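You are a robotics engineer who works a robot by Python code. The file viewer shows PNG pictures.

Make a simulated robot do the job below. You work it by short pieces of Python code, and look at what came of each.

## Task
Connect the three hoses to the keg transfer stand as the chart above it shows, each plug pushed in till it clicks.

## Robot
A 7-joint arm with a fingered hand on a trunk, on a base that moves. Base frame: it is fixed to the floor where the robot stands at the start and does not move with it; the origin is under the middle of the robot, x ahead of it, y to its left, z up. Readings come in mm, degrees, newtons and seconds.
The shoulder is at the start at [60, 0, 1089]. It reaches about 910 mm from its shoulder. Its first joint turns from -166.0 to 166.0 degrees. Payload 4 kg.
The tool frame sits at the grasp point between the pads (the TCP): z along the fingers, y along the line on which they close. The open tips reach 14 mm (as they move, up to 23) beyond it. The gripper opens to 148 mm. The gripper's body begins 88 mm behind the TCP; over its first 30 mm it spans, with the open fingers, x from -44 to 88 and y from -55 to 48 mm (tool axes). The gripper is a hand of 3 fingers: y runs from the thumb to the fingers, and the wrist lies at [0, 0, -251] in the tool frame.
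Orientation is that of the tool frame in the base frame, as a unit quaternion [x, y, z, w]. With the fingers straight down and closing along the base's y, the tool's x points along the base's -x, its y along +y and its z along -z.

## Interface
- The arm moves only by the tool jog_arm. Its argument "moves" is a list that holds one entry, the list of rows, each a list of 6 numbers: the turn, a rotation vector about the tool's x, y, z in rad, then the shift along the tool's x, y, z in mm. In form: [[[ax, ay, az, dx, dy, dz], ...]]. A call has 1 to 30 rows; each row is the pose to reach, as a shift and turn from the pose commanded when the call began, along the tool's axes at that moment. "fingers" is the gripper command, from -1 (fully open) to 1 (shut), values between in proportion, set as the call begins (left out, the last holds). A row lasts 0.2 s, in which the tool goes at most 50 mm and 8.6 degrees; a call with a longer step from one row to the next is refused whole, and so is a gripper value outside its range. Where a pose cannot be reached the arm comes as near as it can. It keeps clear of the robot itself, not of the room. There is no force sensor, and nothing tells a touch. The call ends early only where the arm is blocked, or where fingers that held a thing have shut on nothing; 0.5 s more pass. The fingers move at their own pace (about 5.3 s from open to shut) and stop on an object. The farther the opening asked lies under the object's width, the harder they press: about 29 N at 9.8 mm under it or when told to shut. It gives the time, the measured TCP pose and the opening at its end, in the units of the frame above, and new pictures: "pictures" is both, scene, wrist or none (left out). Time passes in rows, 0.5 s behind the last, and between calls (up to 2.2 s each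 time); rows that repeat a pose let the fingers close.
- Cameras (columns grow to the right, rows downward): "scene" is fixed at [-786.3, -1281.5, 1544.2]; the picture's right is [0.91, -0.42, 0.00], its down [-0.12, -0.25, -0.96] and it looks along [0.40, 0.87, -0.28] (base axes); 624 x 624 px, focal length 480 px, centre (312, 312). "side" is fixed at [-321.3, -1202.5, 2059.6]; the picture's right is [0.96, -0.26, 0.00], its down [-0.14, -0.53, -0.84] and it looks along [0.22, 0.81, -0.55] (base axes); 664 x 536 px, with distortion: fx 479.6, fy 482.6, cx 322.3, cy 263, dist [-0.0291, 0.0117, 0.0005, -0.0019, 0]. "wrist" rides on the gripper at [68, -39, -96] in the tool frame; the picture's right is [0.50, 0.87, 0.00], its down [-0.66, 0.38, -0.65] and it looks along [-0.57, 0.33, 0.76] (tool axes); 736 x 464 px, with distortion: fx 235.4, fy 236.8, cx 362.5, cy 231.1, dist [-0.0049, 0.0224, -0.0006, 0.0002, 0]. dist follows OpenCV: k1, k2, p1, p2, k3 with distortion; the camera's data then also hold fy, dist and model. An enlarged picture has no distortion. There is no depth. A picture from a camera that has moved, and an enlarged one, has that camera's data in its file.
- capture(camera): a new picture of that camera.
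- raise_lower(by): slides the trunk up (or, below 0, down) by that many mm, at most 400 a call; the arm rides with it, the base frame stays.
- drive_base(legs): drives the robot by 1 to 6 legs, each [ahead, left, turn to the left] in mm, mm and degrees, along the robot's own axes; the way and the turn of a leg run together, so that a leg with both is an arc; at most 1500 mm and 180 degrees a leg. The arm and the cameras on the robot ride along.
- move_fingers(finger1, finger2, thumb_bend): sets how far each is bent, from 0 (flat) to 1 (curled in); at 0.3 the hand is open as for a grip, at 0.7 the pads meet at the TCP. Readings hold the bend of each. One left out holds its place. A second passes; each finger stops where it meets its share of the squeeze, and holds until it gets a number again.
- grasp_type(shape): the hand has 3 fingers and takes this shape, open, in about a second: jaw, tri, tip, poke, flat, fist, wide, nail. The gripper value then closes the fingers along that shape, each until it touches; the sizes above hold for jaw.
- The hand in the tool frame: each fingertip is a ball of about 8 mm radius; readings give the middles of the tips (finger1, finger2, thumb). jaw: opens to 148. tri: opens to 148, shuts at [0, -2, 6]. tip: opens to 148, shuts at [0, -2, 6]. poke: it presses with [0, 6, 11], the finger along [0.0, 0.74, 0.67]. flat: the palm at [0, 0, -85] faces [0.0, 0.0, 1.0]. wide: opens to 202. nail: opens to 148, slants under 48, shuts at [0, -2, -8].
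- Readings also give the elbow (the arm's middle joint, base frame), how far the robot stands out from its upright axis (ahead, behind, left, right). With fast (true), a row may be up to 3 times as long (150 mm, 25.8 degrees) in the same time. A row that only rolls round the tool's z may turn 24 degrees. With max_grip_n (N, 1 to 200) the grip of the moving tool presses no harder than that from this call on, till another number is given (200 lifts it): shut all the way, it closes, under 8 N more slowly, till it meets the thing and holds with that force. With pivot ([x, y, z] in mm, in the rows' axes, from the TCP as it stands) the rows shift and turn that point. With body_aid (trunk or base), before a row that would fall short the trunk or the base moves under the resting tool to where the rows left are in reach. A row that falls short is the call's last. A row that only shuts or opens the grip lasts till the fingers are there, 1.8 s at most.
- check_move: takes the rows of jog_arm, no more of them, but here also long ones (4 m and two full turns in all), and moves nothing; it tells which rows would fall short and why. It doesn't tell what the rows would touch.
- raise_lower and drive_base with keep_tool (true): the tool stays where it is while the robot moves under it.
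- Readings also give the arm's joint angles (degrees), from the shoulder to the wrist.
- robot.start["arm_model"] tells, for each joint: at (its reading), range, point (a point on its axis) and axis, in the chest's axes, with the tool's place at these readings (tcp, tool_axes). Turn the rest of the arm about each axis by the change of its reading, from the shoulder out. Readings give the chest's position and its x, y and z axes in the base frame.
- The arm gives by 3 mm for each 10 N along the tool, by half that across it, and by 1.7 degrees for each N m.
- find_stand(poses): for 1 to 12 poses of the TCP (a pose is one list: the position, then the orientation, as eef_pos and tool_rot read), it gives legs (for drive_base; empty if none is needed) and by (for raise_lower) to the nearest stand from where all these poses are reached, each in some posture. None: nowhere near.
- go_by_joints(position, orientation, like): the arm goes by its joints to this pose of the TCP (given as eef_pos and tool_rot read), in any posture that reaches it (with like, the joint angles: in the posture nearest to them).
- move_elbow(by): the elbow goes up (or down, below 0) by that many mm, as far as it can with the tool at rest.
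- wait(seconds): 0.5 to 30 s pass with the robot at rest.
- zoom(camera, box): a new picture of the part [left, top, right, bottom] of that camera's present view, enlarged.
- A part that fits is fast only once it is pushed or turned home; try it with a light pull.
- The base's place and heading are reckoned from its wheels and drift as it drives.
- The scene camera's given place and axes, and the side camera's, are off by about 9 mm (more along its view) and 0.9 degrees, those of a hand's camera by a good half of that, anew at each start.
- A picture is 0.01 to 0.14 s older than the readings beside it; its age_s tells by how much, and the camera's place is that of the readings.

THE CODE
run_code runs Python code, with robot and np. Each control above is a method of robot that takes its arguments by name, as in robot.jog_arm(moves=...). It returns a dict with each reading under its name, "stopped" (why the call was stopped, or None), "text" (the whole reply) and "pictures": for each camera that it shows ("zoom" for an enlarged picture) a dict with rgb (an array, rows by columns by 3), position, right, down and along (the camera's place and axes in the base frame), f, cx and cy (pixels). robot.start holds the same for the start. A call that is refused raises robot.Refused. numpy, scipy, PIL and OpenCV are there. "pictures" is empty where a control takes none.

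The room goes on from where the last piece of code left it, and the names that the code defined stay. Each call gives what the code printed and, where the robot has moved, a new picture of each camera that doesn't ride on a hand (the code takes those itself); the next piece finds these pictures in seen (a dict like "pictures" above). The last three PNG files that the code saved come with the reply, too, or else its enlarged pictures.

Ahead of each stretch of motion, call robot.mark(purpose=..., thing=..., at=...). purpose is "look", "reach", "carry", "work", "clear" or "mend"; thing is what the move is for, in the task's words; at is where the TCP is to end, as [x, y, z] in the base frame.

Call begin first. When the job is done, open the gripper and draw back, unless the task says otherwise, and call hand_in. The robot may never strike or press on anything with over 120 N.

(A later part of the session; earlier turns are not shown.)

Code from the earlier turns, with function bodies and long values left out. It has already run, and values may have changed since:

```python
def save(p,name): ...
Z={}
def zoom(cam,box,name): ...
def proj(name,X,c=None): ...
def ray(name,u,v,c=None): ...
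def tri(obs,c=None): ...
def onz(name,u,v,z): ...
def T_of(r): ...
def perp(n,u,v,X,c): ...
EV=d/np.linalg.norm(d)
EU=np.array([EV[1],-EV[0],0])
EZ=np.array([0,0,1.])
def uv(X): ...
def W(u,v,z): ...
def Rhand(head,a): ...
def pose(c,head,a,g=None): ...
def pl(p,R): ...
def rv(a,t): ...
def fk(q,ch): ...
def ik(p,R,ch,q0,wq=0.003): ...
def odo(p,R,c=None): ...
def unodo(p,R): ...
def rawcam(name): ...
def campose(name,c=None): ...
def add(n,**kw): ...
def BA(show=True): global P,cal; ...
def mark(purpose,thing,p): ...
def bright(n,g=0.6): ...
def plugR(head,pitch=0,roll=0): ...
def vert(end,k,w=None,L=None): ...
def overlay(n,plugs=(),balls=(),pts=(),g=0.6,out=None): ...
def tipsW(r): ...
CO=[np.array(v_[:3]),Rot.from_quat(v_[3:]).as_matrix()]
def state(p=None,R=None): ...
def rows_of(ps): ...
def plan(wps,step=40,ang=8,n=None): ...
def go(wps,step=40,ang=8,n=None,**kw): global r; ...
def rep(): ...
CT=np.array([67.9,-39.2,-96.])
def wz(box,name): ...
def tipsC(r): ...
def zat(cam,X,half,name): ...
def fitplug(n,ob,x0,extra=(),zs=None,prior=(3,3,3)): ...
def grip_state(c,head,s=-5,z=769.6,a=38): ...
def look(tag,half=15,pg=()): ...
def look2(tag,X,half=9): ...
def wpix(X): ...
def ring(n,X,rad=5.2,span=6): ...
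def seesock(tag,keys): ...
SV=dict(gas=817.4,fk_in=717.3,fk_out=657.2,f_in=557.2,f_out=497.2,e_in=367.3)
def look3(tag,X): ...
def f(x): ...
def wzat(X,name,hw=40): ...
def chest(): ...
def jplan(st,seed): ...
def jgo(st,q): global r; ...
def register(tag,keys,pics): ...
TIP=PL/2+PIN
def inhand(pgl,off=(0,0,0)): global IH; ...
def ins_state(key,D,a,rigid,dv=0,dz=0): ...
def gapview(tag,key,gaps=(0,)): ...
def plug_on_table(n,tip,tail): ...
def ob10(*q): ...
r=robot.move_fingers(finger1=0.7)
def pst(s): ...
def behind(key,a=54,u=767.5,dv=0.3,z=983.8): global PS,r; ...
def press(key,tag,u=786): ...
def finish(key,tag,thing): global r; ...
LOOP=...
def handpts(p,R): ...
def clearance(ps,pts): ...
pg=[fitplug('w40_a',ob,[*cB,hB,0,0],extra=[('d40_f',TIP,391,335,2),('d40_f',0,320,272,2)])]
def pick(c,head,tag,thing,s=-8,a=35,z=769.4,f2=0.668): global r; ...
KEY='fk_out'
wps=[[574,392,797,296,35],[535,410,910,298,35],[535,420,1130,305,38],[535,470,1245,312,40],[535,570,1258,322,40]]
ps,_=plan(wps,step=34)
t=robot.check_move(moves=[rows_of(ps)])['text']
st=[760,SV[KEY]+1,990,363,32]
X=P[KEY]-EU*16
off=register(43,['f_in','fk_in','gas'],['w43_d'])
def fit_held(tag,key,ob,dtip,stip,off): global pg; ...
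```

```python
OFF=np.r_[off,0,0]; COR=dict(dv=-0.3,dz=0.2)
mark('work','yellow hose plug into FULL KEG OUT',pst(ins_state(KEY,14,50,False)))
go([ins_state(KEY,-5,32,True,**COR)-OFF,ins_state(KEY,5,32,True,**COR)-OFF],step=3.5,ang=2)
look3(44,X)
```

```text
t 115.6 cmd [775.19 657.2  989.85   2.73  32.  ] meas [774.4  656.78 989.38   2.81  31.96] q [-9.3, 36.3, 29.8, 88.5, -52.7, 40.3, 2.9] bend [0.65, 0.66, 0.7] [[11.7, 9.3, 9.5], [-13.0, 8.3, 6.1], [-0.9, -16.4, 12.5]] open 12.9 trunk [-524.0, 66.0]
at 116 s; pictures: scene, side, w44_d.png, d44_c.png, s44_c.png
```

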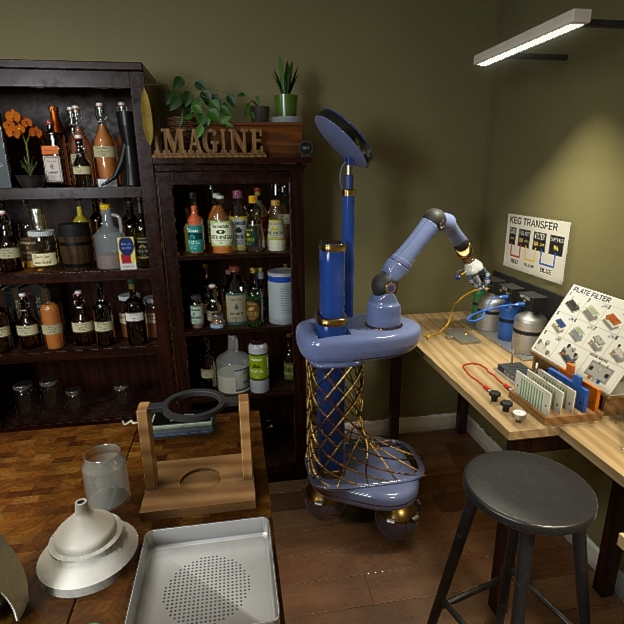

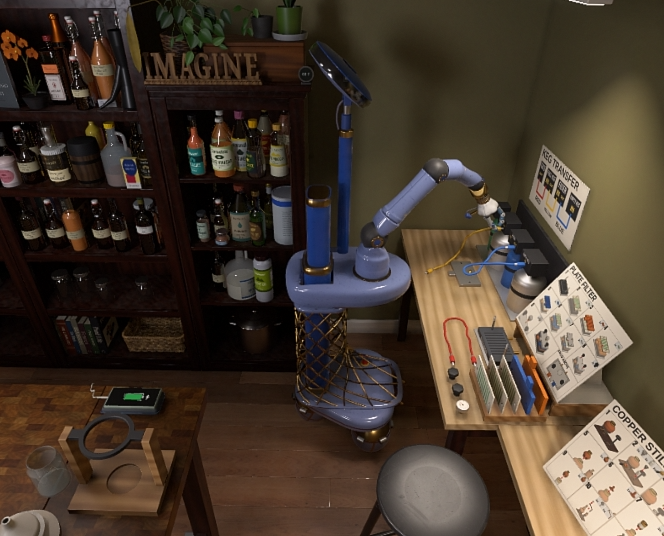

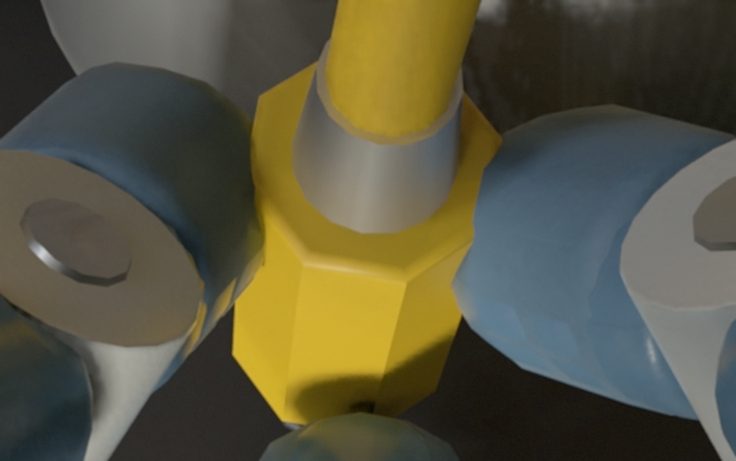

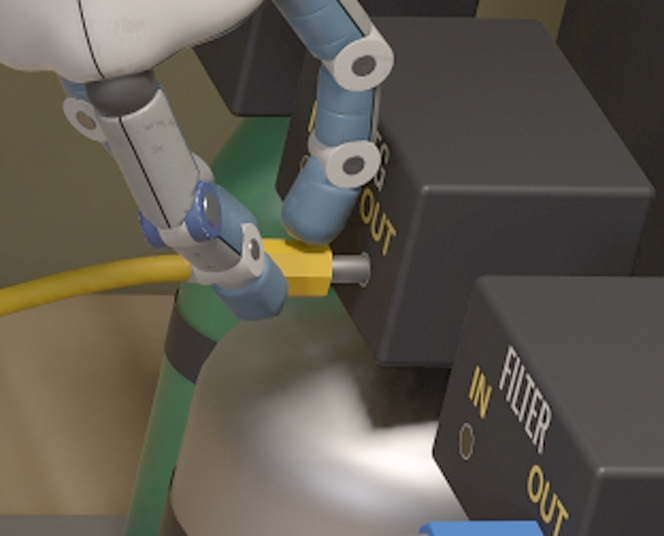

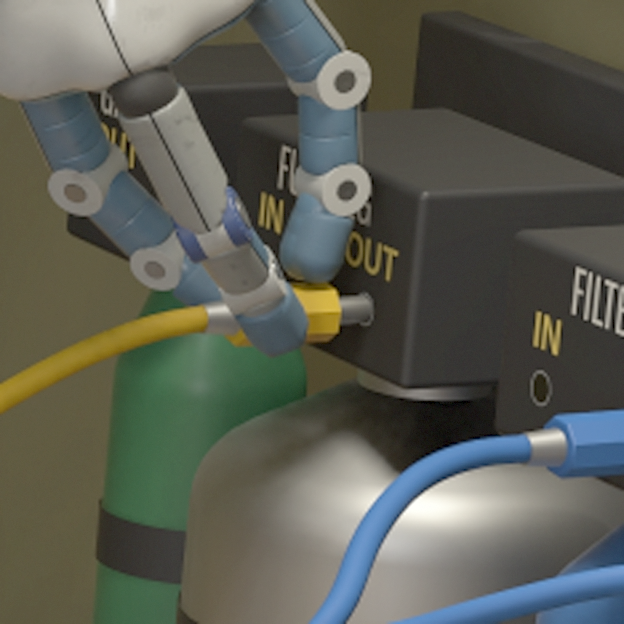

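```python
COR=dict(dv=-0.7,dz=0.4)
go([ins_state(KEY,D,a,False,**COR)-OFF for D,a in ((8,41),(11,50),(17.5,51))],step=2.8,ang=3.2)
look3(45,X); gapview(45,KEY); bright('w45_d'); bright('s45_c')
```

```text
t 117.7 cmd [787.08 657.06 989.18  -0.35  51.  ] meas [783.59 657.22 989.97  -0.17  50.65] q [-24.5, 32.1, 12.2, 102.5, -92.7, 30.8, 51.6] bend [0.64, 0.66, 0.7] [[14.3, 7.1, 10.5], [-13.0, 8.3, 6.1], [0.3, -17.1, 11.7]] open 12.6 trunk [-524.0, 66.0]
at 118 s; pictures: scene, side, d45_g.png, w45_d.png, s45_c.png
```

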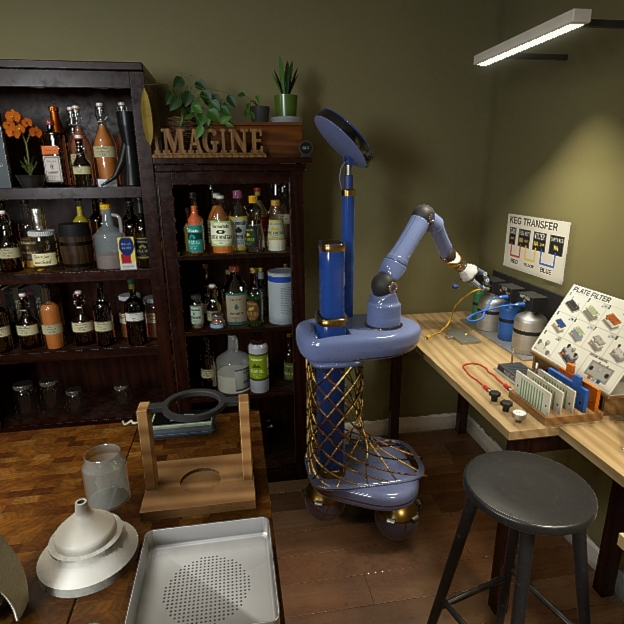

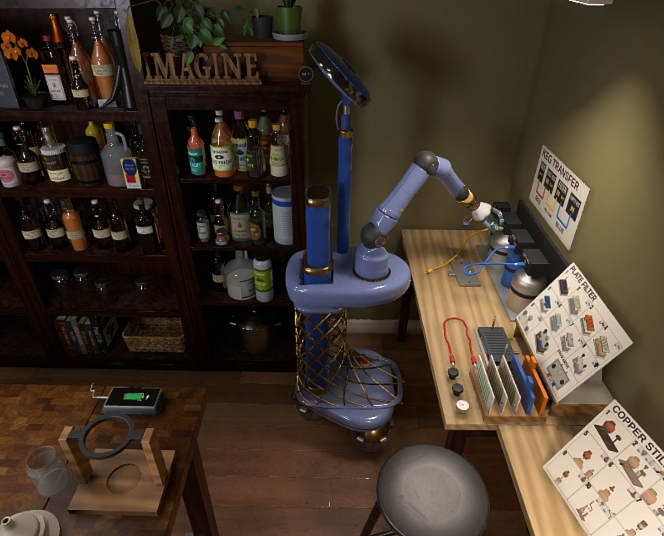

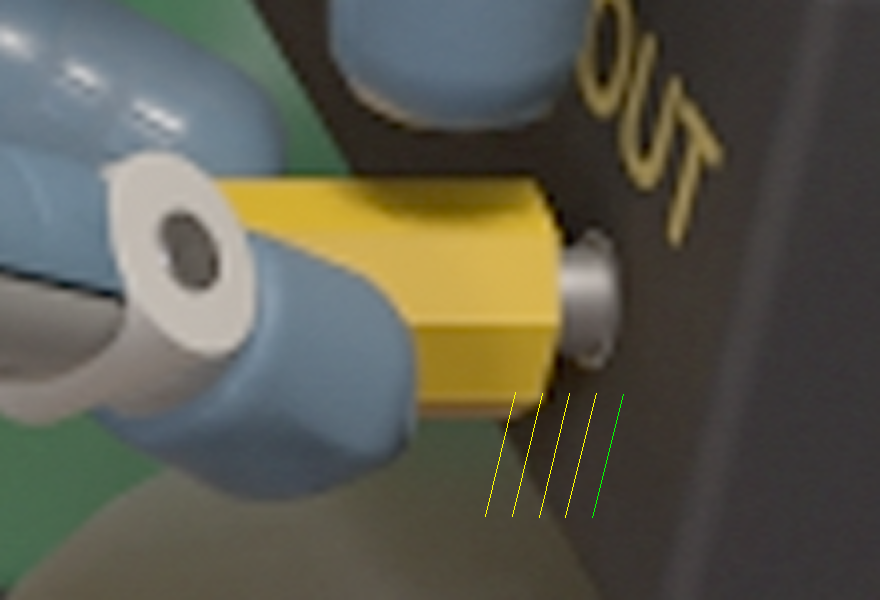

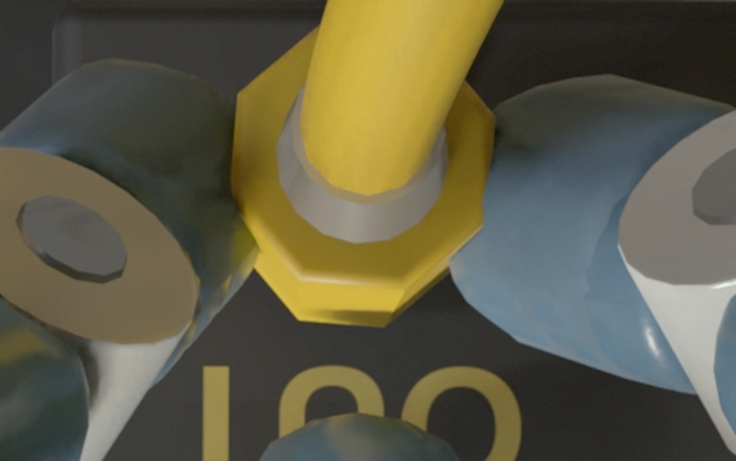

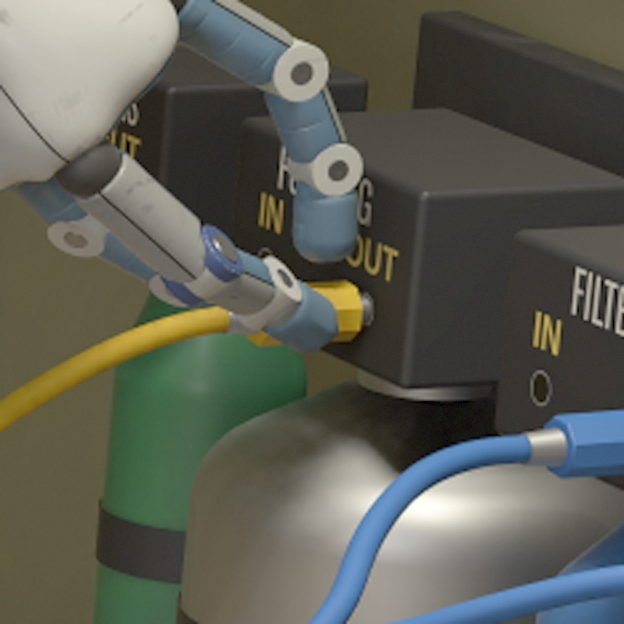

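```python
mark('work','yellow hose plug, press till it clicks',pose((780,SV[KEY],984),0,53)[0])
behind(KEY,a=53,u=768.5,dv=0.0,z=984.0)
t=np.array(r['fingertips']); assert 4<r['opening']<10, r['opening']
press(KEY,46,u=785.5)
```

```text
t 120.0 cmd [768.5 657.2 984.   -1.   53. ] meas [767.6  657.43 983.82  -0.96  53.05] q [-26.6, 31.2, 11.5, 107.0, -100.6, 33.5, 62.3] bend [0.62, 0.66, 0.62] [[18.7, 11.5, 6.5], [-13.0, 8.3, 6.1], [-0.4, -23.0, 6.1]] open 23.9 trunk [-524.0, 66.0]
t 121.2 cmd [768.5 657.2 984.   -1.   53. ] meas [767.14 657.82 983.62  -1.1   52.92] q [-26.6, 31.2, 11.5, 107.0, -100.4, 33.5, 62.1] bend [0.68, 0.63, 0.68] [[10.6, 5.5, 7.0], [-18.2, 10.1, 6.2], [0.0, -12.2, 5.6]] open 6.5 trunk [-524.0, 66.0]
t 123.1 cmd [785.5 657.2 984.   -1.   53. ] meas [777.81 656.16 983.53  -0.86  52.55] q [-26.0, 32.5, 11.3, 104.3, -98.5, 32.5, 59.1] bend [0.67, 0.63, 0.67] [[10.7, 5.9, 6.0], [-18.2, 10.1, 6.2], [0.5, -13.3, 6.3]] open 7.7 trunk [-524.0, 66.0]
at 123 s; pictures: scene, side, d46_g.png, w46_d.png, s46_c.png
```

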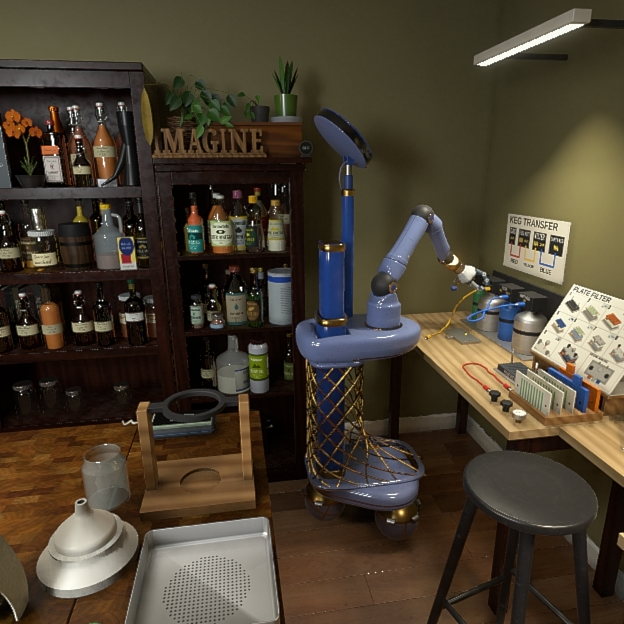

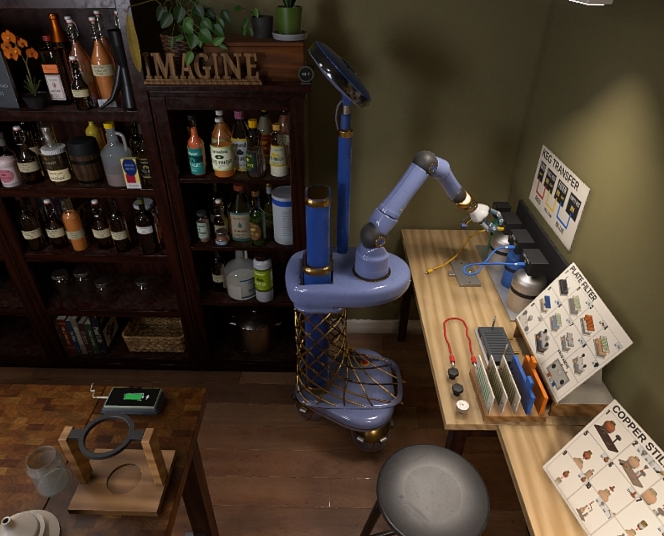

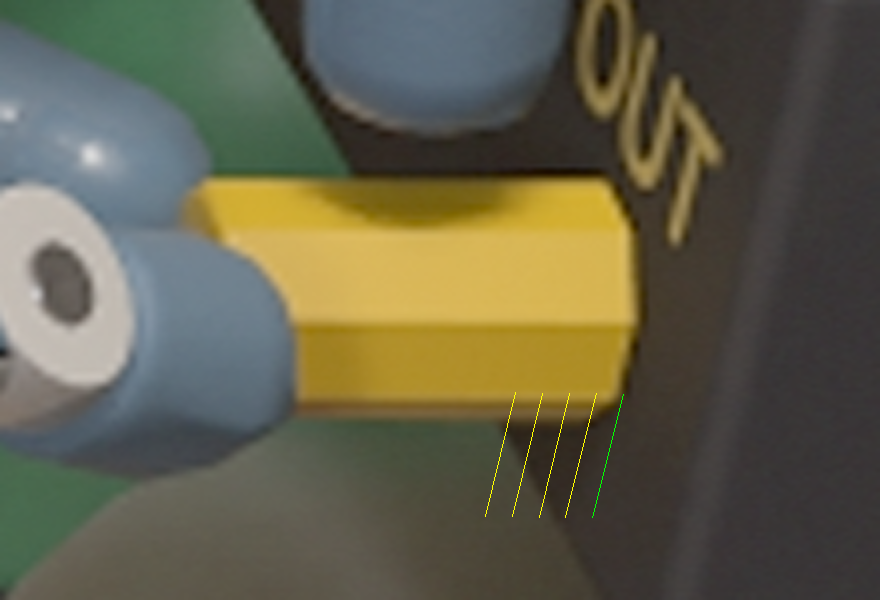

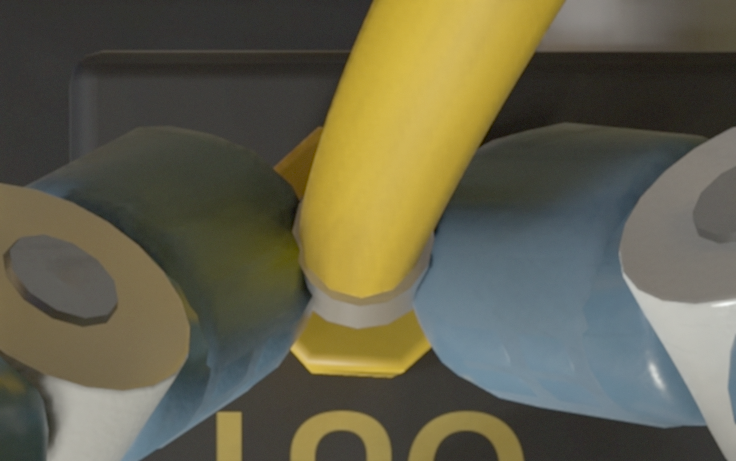

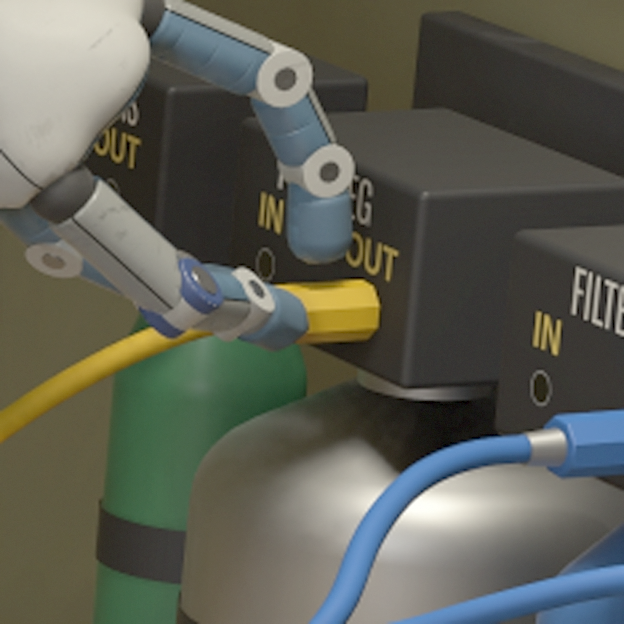

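```python
finish(KEY,47,'yellow hose plug')
zoom('side',[410,215,520,304],'d47_b'); bright('d47_b'); zoom('scene',[410,265,500,355],'s47_b'); bright('s47_b')
```

```text
t 124.2 cmd [776.  657.2 984.7  -1.   53. ] meas [777.47 657.49 984.02  -1.1   52.92] q [-26.2, 32.0, 11.3, 105.3, -99.7, 33.0, 60.7] bend [0.68, 0.63, 0.65] [[11.3, 6.1, 5.3], [-18.2, 10.1, 6.2], [0.4, -13.9, 4.0]] open 8.2 trunk [-524.0, 66.0]
t 125.1 cmd [776.  657.2 984.7  -1.   53. ] meas [776.47 657.71 983.62  -1.1   52.92] q [-26.2, 32.0, 11.3, 105.4, -99.7, 33.0, 60.8] bend [0.61, 0.63, 0.61] [[22.5, 11.6, 6.6], [-18.2, 10.1, 6.2], [0.2, -24.2, 6.0]] open 27.8 trunk [-524.0, 66.0]
at 125 s; pictures: scene, side, d47_g.png, d47_b.png, s47_b.png
```

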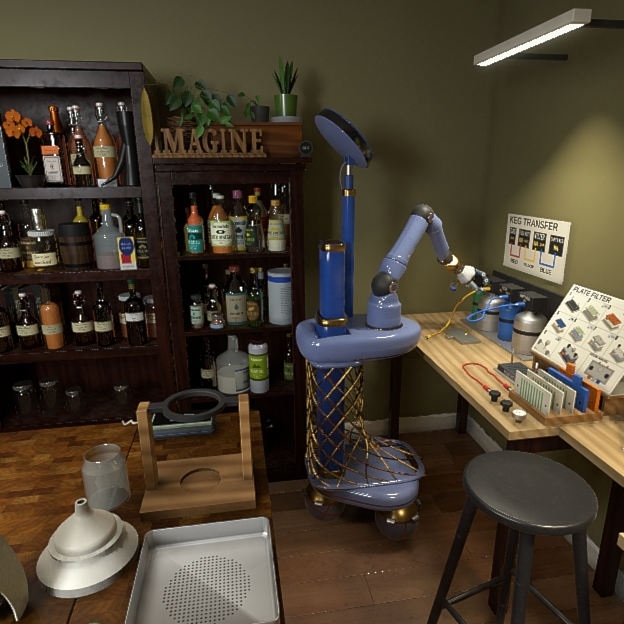

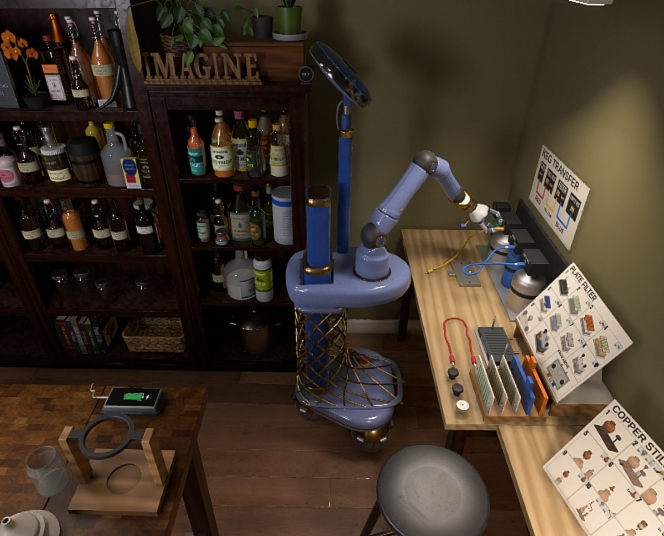

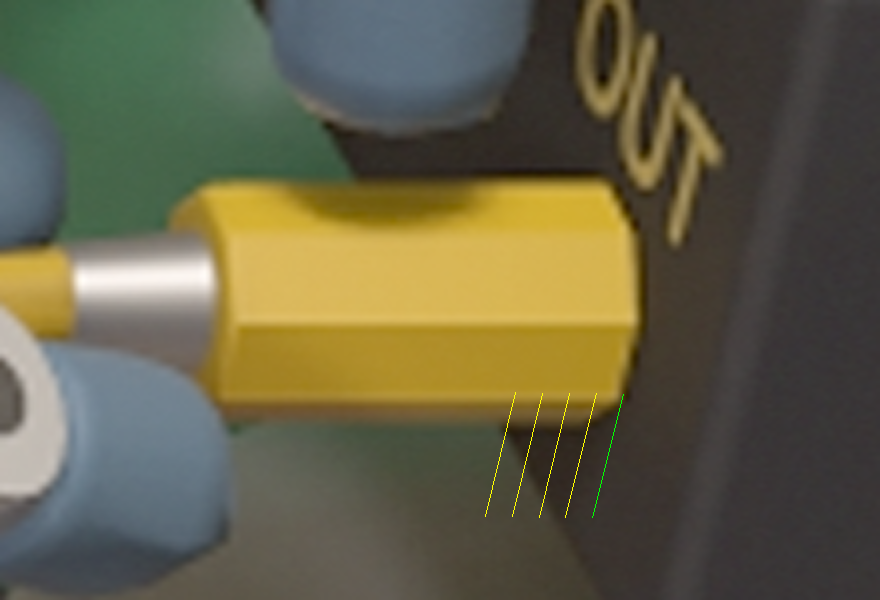

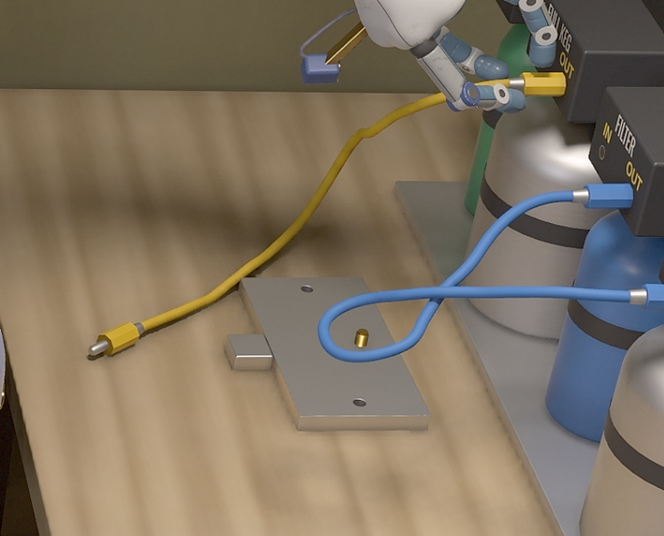

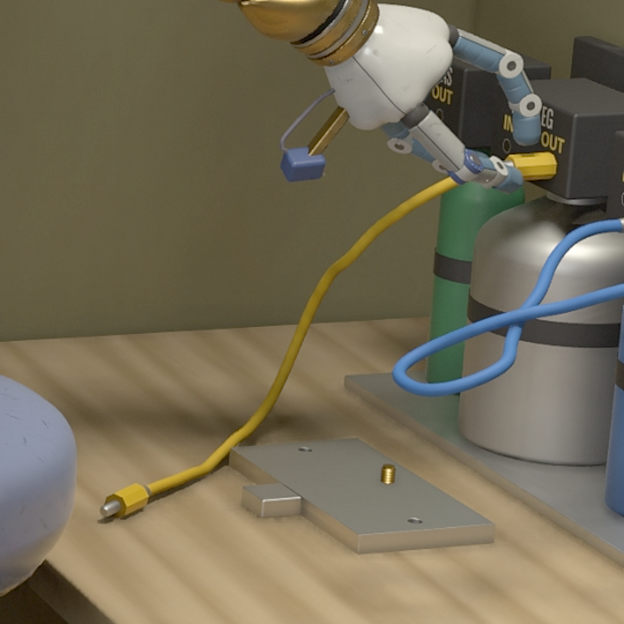

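```python
cA,hA=plug_on_table('d47_b',(90,351),(143,326))
STR=[tri([('d47_b',*a),('s47_b',*b)]) for a,b in (((215,295),(210,465)),((245,270),(240,435)),((278,245),(270,400)),((320,195),(298,338)),((358,137),(333,270)),((410,110),(395,213)))]
print([uv(x).round(0) for x in STR])
zat('side',W(*cA),10,'d47_f'); bright('d47_f'); zat('scene',W(*cA),10,'s47_f'); bright('s47_f')
```

```text
len 59.67759450163306
[504.86 624.1  769.3 ] -143.06466778298514
[array([592., 687., 768.]), array([616., 694., 787.]), array([638., 695., 811.]), array([667., 714., 849.]), array([693., 723., 897.]), array([712., 674., 951.])]
at 125 s; pictures: d47_f.png, s47_f.png
```

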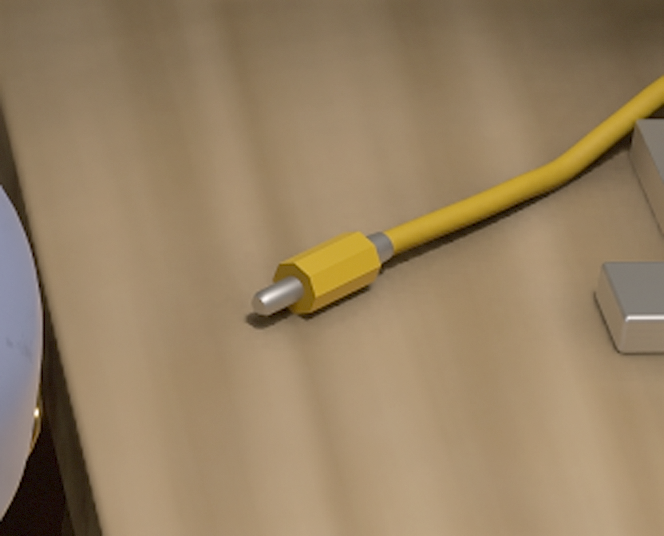

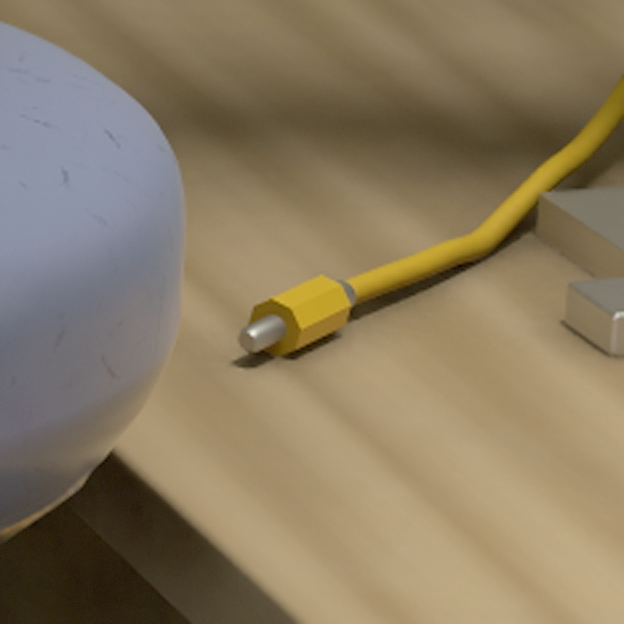

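```python
cA,hA=plug_on_table('d47_f',(257,306),(389,243)); hA+=360
pre=grip_state(cA,hA,s=-12,z=805,a=35); g=grip_state(cA,hA,s=-8,a=35)
wps=[[752,657,1028,356,48],[640,635,1035,315,38],[520,622,925,248,35],pre]
ps,_=plan(wps); t=robot.check_move(moves=[rows_of(ps)])['text']; cl=clearance(ps+[pose(g[:3],g[3],g[4])],STR+LOOP); print(len(ps),t,cl); assert t.startswith('every') and cl.min()>0
mark('reach','second yellow hose plug',pst(g)); go(wps)
wzat(W(*cA),'w48_a',60); print(uv(Z['w48_a']['read'][0]-Z['w48_a']['position']))
```

```text
len 59.16515690174728
[504.47 622.78 769.3 ] -142.7997322961798
23 every row is in reach
fingertips at the last pose, as now bent (base frame): [[680.0, 435.0, 803.0], [647.0, 445.0, 822.0], [664.0, 474.0, 803.0]] [ 43.  68.  66.  65.  67.  73.  82.  92. 101. 110. 119. 128. 134. 136. 138. 139. 138. 123. 101.  82.  54.  39.  31.  11.]
t 130.2 cmd [ 514.02  630.04  805.   -142.8    35.  ] meas [ 514.46  630.21  802.92 -142.67   35.3 ] q [-32.4, 55.8, 6.8, 86.3, -5.6, 73.6, 124.0] bend [0.61, 0.63, 0.61] [[21.0, 11.5, 6.1], [-18.2, 10.1, 6.2], [0.2, -24.2, 6.0]] open 27.7 trunk [-524.0, 66.0]
[-1.08  1.56 -2.23]
at 130 s; pictures: scene, side, w48_a.png
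```

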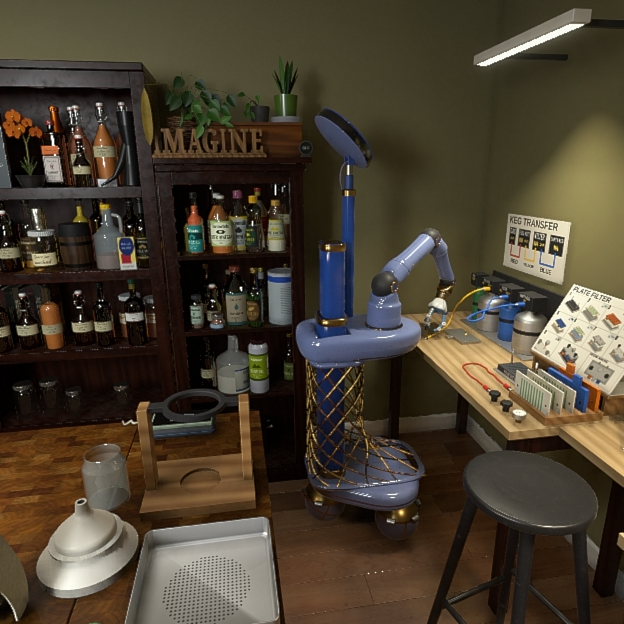

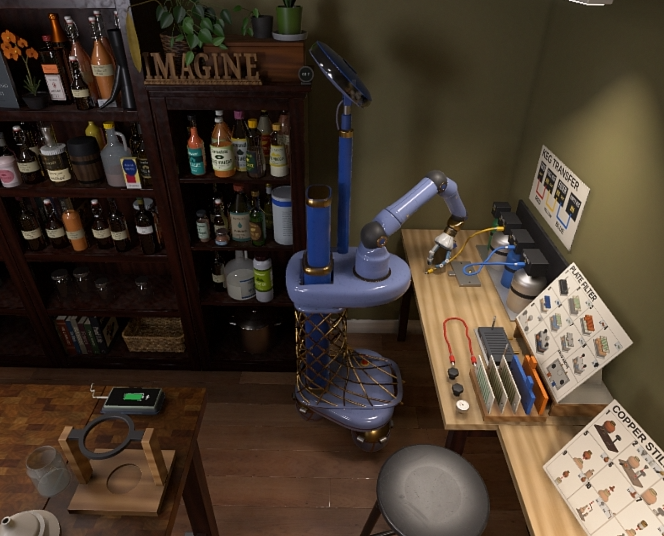

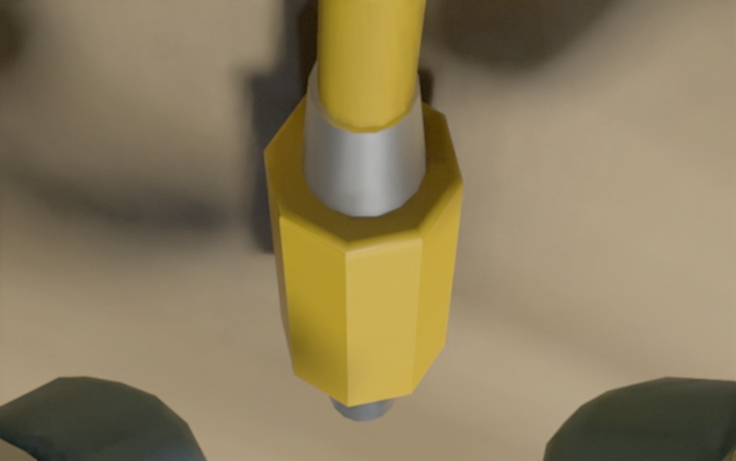

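```python
ob=ob10((346,247),(422,234),(280,213),(463,180),(264,153),(443,114),(349,406),(412,394),(294,371),(445,347))
Z['w48_a']['position']=CO[0]+CO[1]@CT+W(-0.2,0.4,-1.6)
pg=[fitplug('w48_a',ob,[*cA,hA,0,-12],extra=[('d47_f',TIP,259,305,2),('d47_f',0,327,273,2),('s47_f',0,301,316,2)])]
c=uv(pg[0][0]); d=uv(pg[0][1][:,0]); h=np.degrees(np.arctan2(d[1],d[0]))%360; assert np.linalg.norm(c-cA)<4 and abs(h-hA)<6
g=pick(c,h,49,'second yellow hose plug',z=769.6)
```

```text
plug [502.38 622.78 769.13 217.85   0.04 -12.31] tip [476.53 602.68 769.16] rms 1.08
t 131.4 cmd [ 508.7   627.69  769.6  -142.15   35.  ] meas [ 508.88  629.23  771.52 -142.16   35.26] q [-32.9, 59.3, 6.4, 86.3, -5.7, 70.0, 123.6] bend [0.61, 0.63, 0.61] [[21.1, 13.4, 5.5], [-18.2, 10.1, 6.2], [0.1, -22.9, 5.3]] open 26.2 trunk [-524.0, 66.0]
t 132.6 cmd [ 508.7   627.69  769.6  -142.15   35.  ] meas [ 508.79  629.92  771.23 -142.11   35.21] q [-32.9, 59.2, 6.4, 86.3, -5.7, 70.1, 123.6] bend [0.64, 0.66, 0.69] [[11.6, 10.7, 10.5], [-13.9, 8.2, 6.3], [0.2, -14.9, 8.7]] open 12.9 trunk [-524.0, 66.0]
at 133 s; pictures: scene, side, w49_a.png
```

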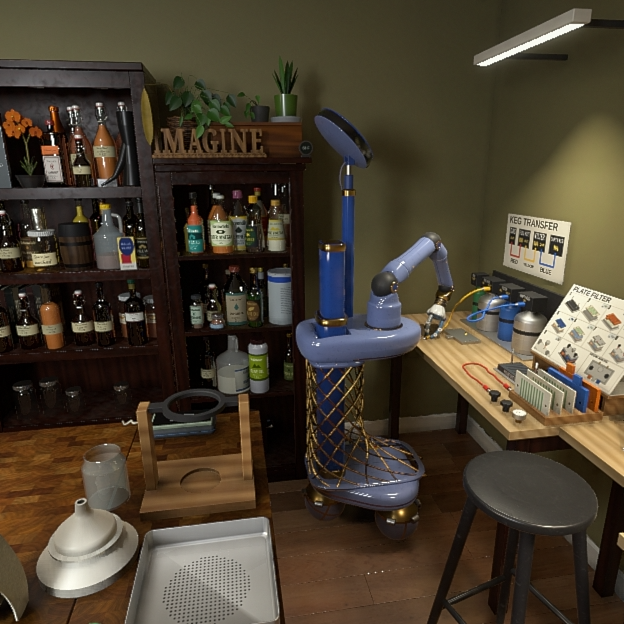

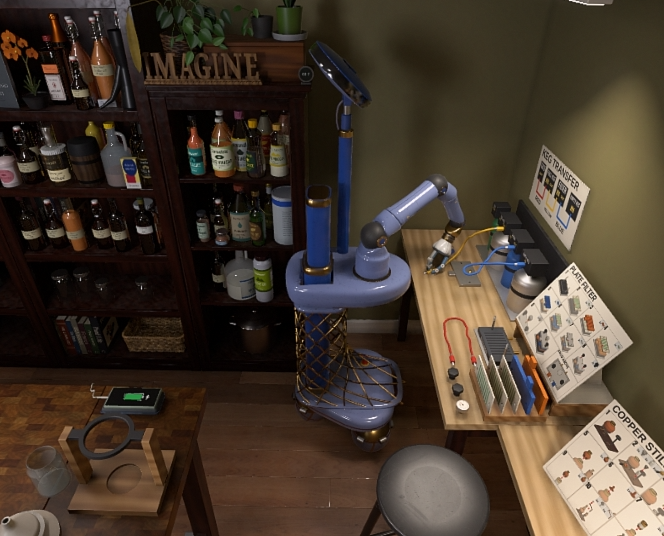

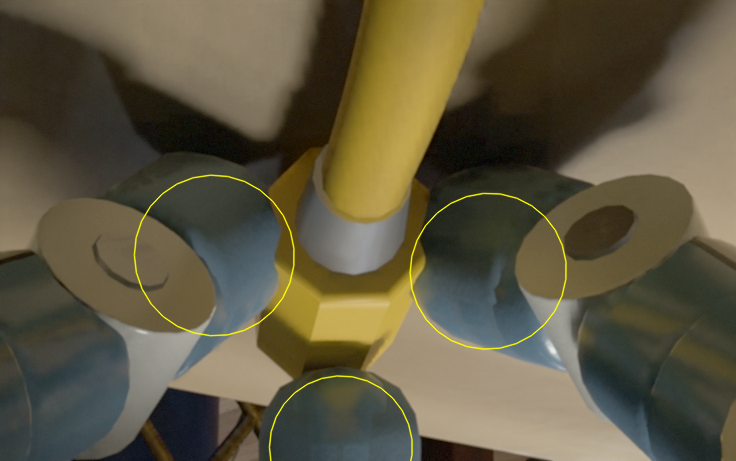

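```python
KEY='f_in'; st=[758,SV[KEY]+0.5,990,362,32]; mark('carry','second yellow hose plug to FILTER IN',pst(st))
wps=[[508,627,800,218,35],[515,610,900,240,35],[575,565,1015,298,35],[675,557,1020,347,33],st]
ps,_=plan(wps,step=36); t=robot.check_move(moves=[rows_of(ps)])['text']; print(len(ps),t,clearance(ps,LOOP)); assert t.startswith('every')
go(wps,step=36)
X=P[KEY]-EU*16; look3(50,X)
off=register(50,['e_in','fk_in','gas'],['w50_d']); bright('w50_d',.8); bright('d50_c'); bright('s50_c')
```

```text
24 every row is in reach
fingertips at the last pose, as now bent (base frame): [[891.0, 327.0, 988.0], [903.0, 309.0, 1003.0], [882.0, 301.0, 988.0]] [194. 187. 178. 173. 171. 164. 158. 154. 151. 149. 146. 142. 139. 135. 132. 130. 128. 128. 130. 130. 132. 131. 130. 131.]
t 137.8 cmd [758.  557.7 990.    2.   32. ] meas [758.8  556.29 989.79   1.84  31.83] q [-4.5, 25.7, 19.4, 102.8, -40.6, 27.4, -9.8] bend [0.64, 0.66, 0.7] [[13.0, 9.4, 11.4], [-12.7, 7.6, 6.2], [-0.5, -15.9, 11.8]] open 12.9 trunk [-524.0, 66.0]
e_in score,dv,dz [4.02 3.   3.5 ]
fk_in score,dv,dz [34.65  0.6  -0.3 ]
gas score,dv,dz [36.01  1.6  -0.5 ]
hand offset [0.99 0.15 0.08] [ 0.54 -0.27 -0.4   0.28  0.83  0.12  0.07]
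at 138 s; pictures: scene, side, w50_d.png, d50_c.png, s50_c.png
```

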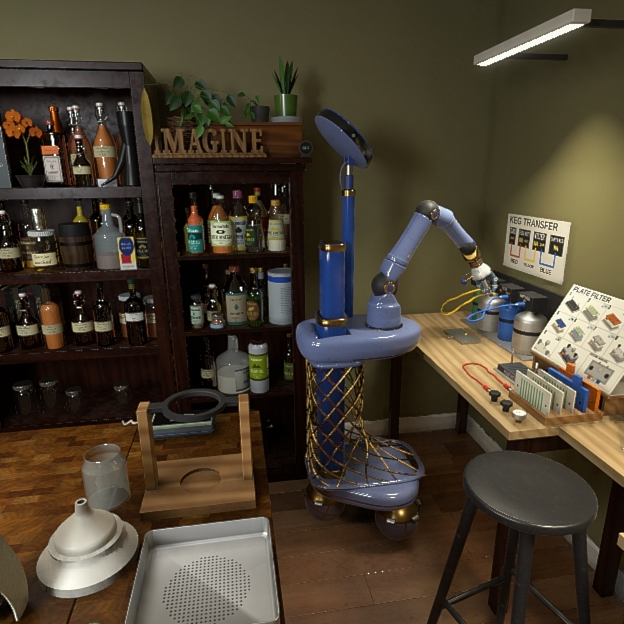

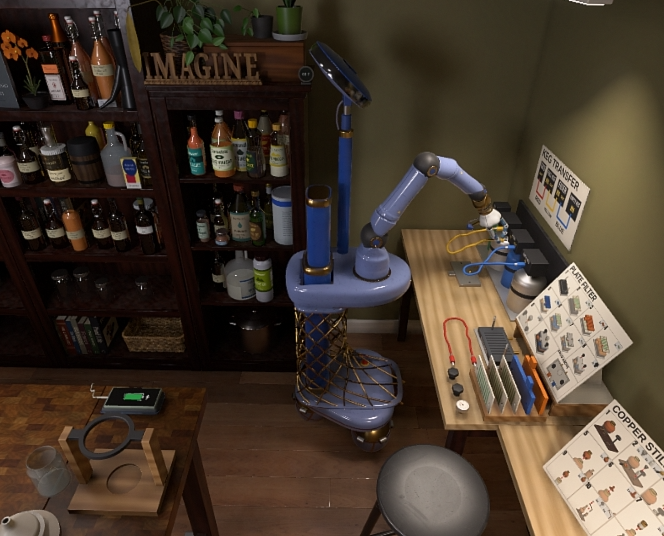

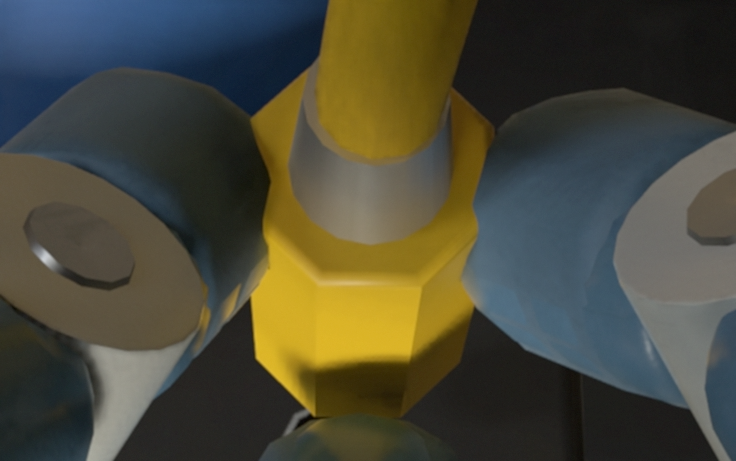

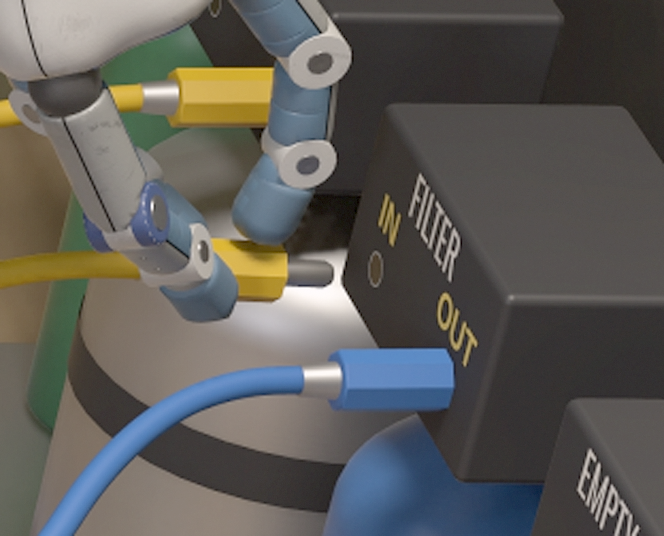

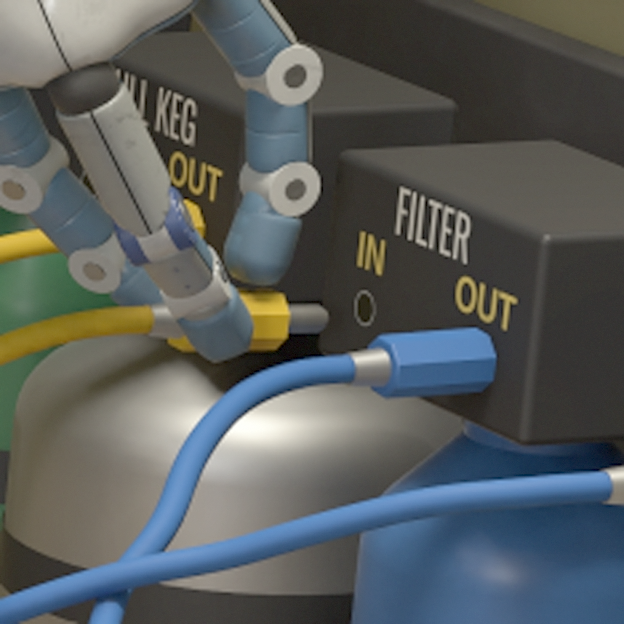

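```python
fit_held(50,KEY,ob10((317,281),(422,280),None,None,(250,118),(494,127),(316,417),(401,417),(256,357),(461,361)),(334,272),(326,318),off)
```

```text
plug [772.19 558.32 984.19 361.19  -2.56   0.67] tip [804.9  559.   982.73] rms 1.16
pinch on plug [-8.35  0.    1.77] phi 34.555849768760474
[array([-1.71,  0.11]), array([-2.12,  0.1 ])]
at 138 s; pictures: w50_d.png, d50_c.png, s50_c.png
```

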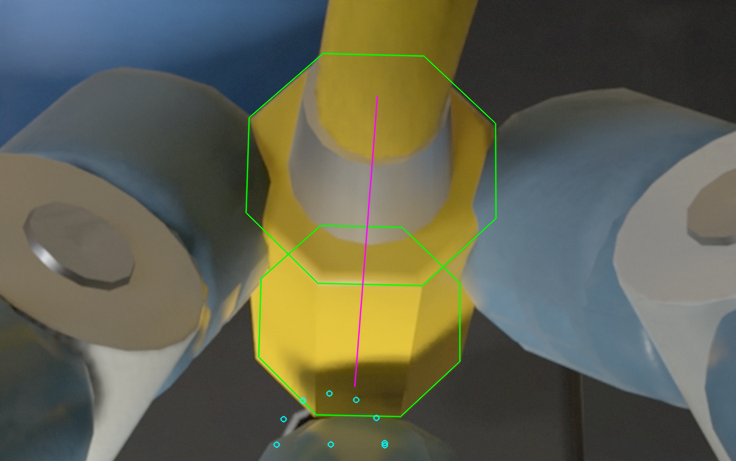

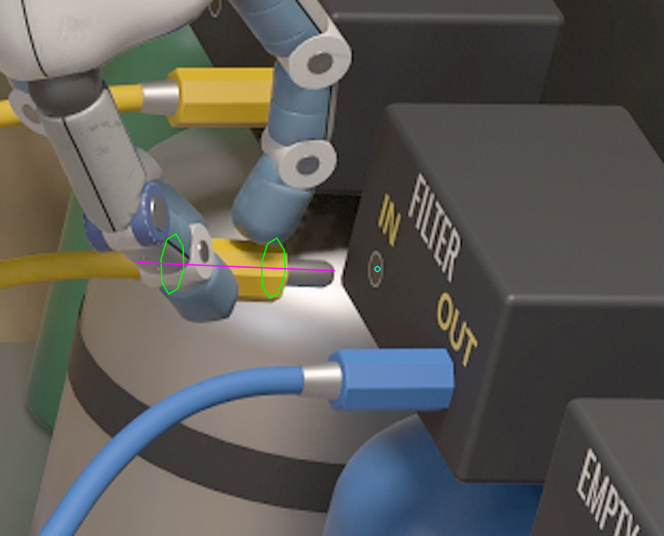

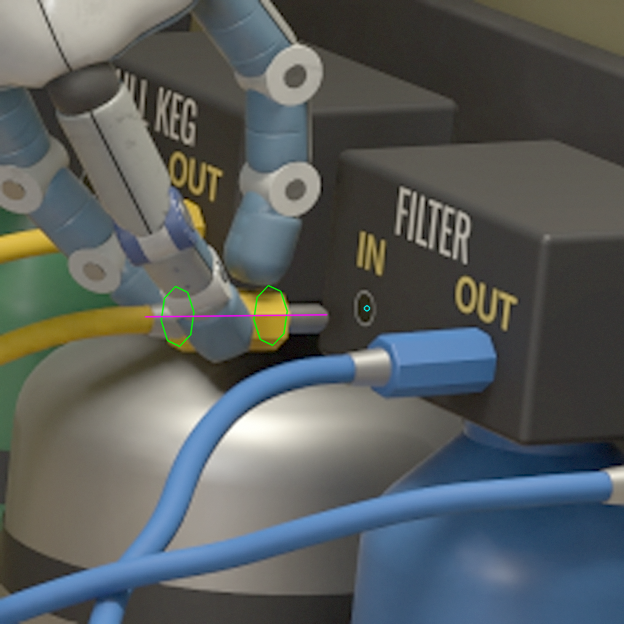

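```python
OFF=np.r_[off,0,0]; COR=dict(dv=0.5,dz=0.7)
mark('work','second yellow hose plug into FILTER IN',pst(ins_state(KEY,14,50,False)))
go([ins_state(KEY,-5,35,True,**COR)-OFF,ins_state(KEY,5.5,35,True,**COR)-OFF],step=3.5,ang=2)
look3(51,X)
```

```text
t 139.4 cmd [774.46 557.34 990.1    0.81  35.  ] meas [773.56 555.96 989.75   0.9   34.91] q [-6.5, 26.8, 17.2, 102.0, -46.7, 25.4, -3.2] bend [0.64, 0.66, 0.7] [[13.0, 9.4, 11.4], [-12.7, 7.6, 6.2], [-0.5, -15.9, 11.8]] open 12.9 trunk [-524.0, 66.0]
at 139 s; pictures: scene, side, w51_d.png, d51_c.png, s51_c.png
```

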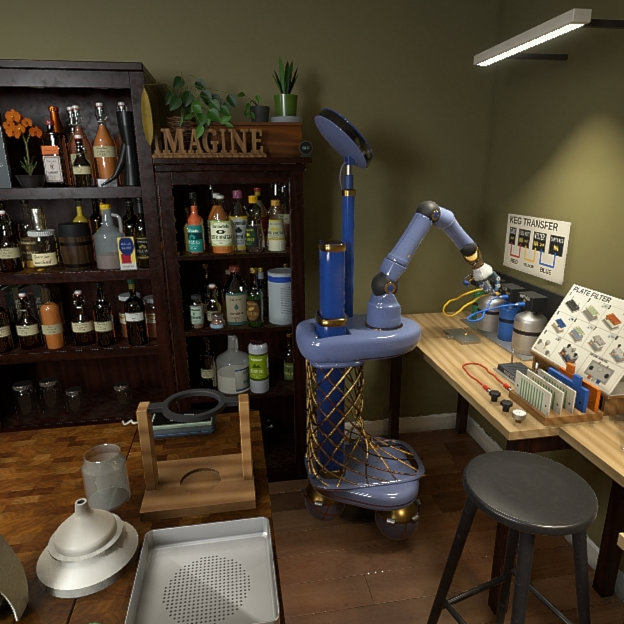

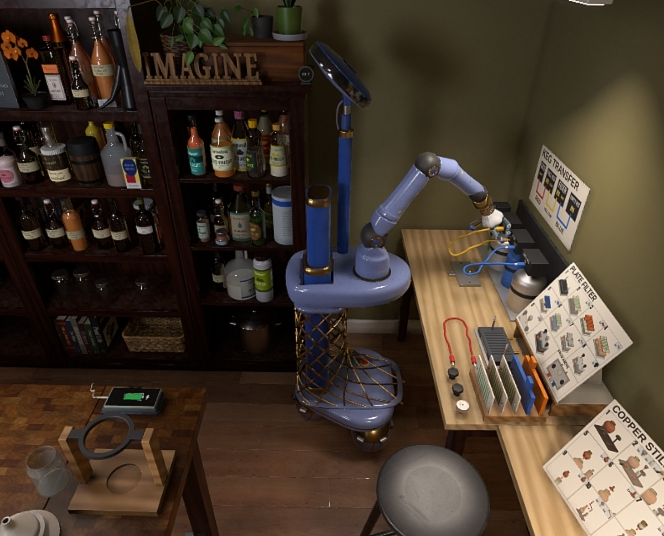

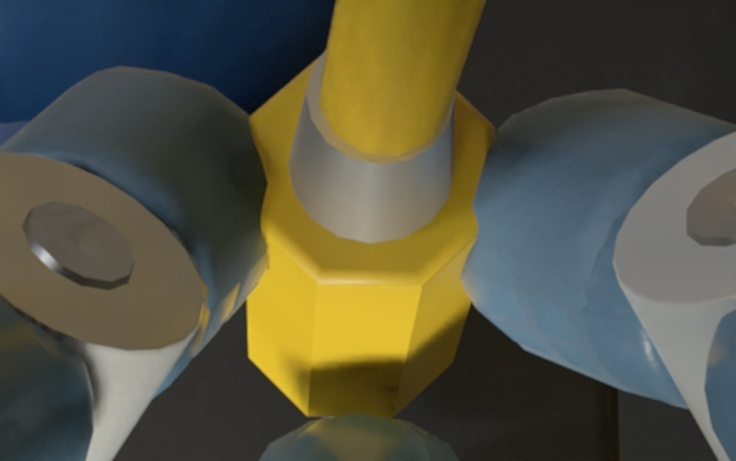

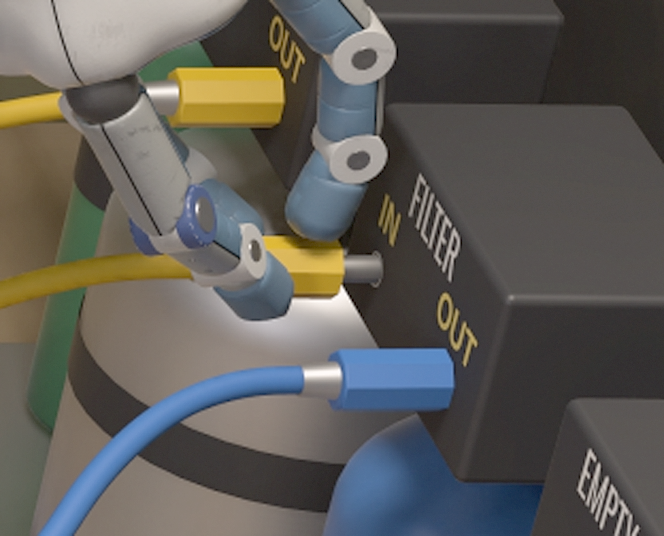

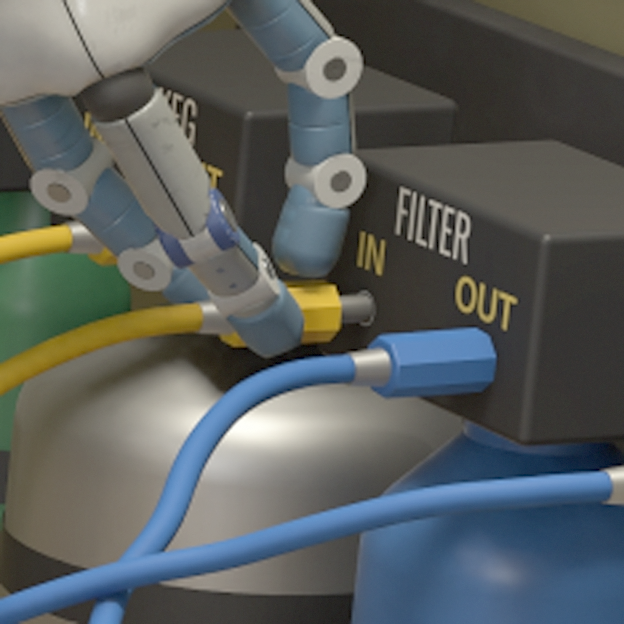

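```python
COR=dict(dv=-0.1,dz=0.7)
go([ins_state(KEY,D,a,False,**COR)-OFF for D,a in ((8.5,42),(11.5,49),(18,50))],step=2.8,ang=3.2)
look3(52,X); gapview(52,KEY); bright('w52_d'); bright('s52_c')
```

```text
t 141.1 cmd [786.25 556.75 988.97   0.59  50.  ] meas [782.59 557.32 988.29   0.75  49.85] q [-29.5, 25.3, -9.3, 113.3, -113.6, 13.7, 70.7] bend [0.63, 0.66, 0.7] [[14.3, 7.2, 10.6], [-12.7, 7.6, 6.2], [-0.5, -15.9, 11.8]] open 12.6 trunk [-524.0, 66.0]
at 141 s; pictures: scene, side, d52_g.png, w52_d.png, s52_c.png
```

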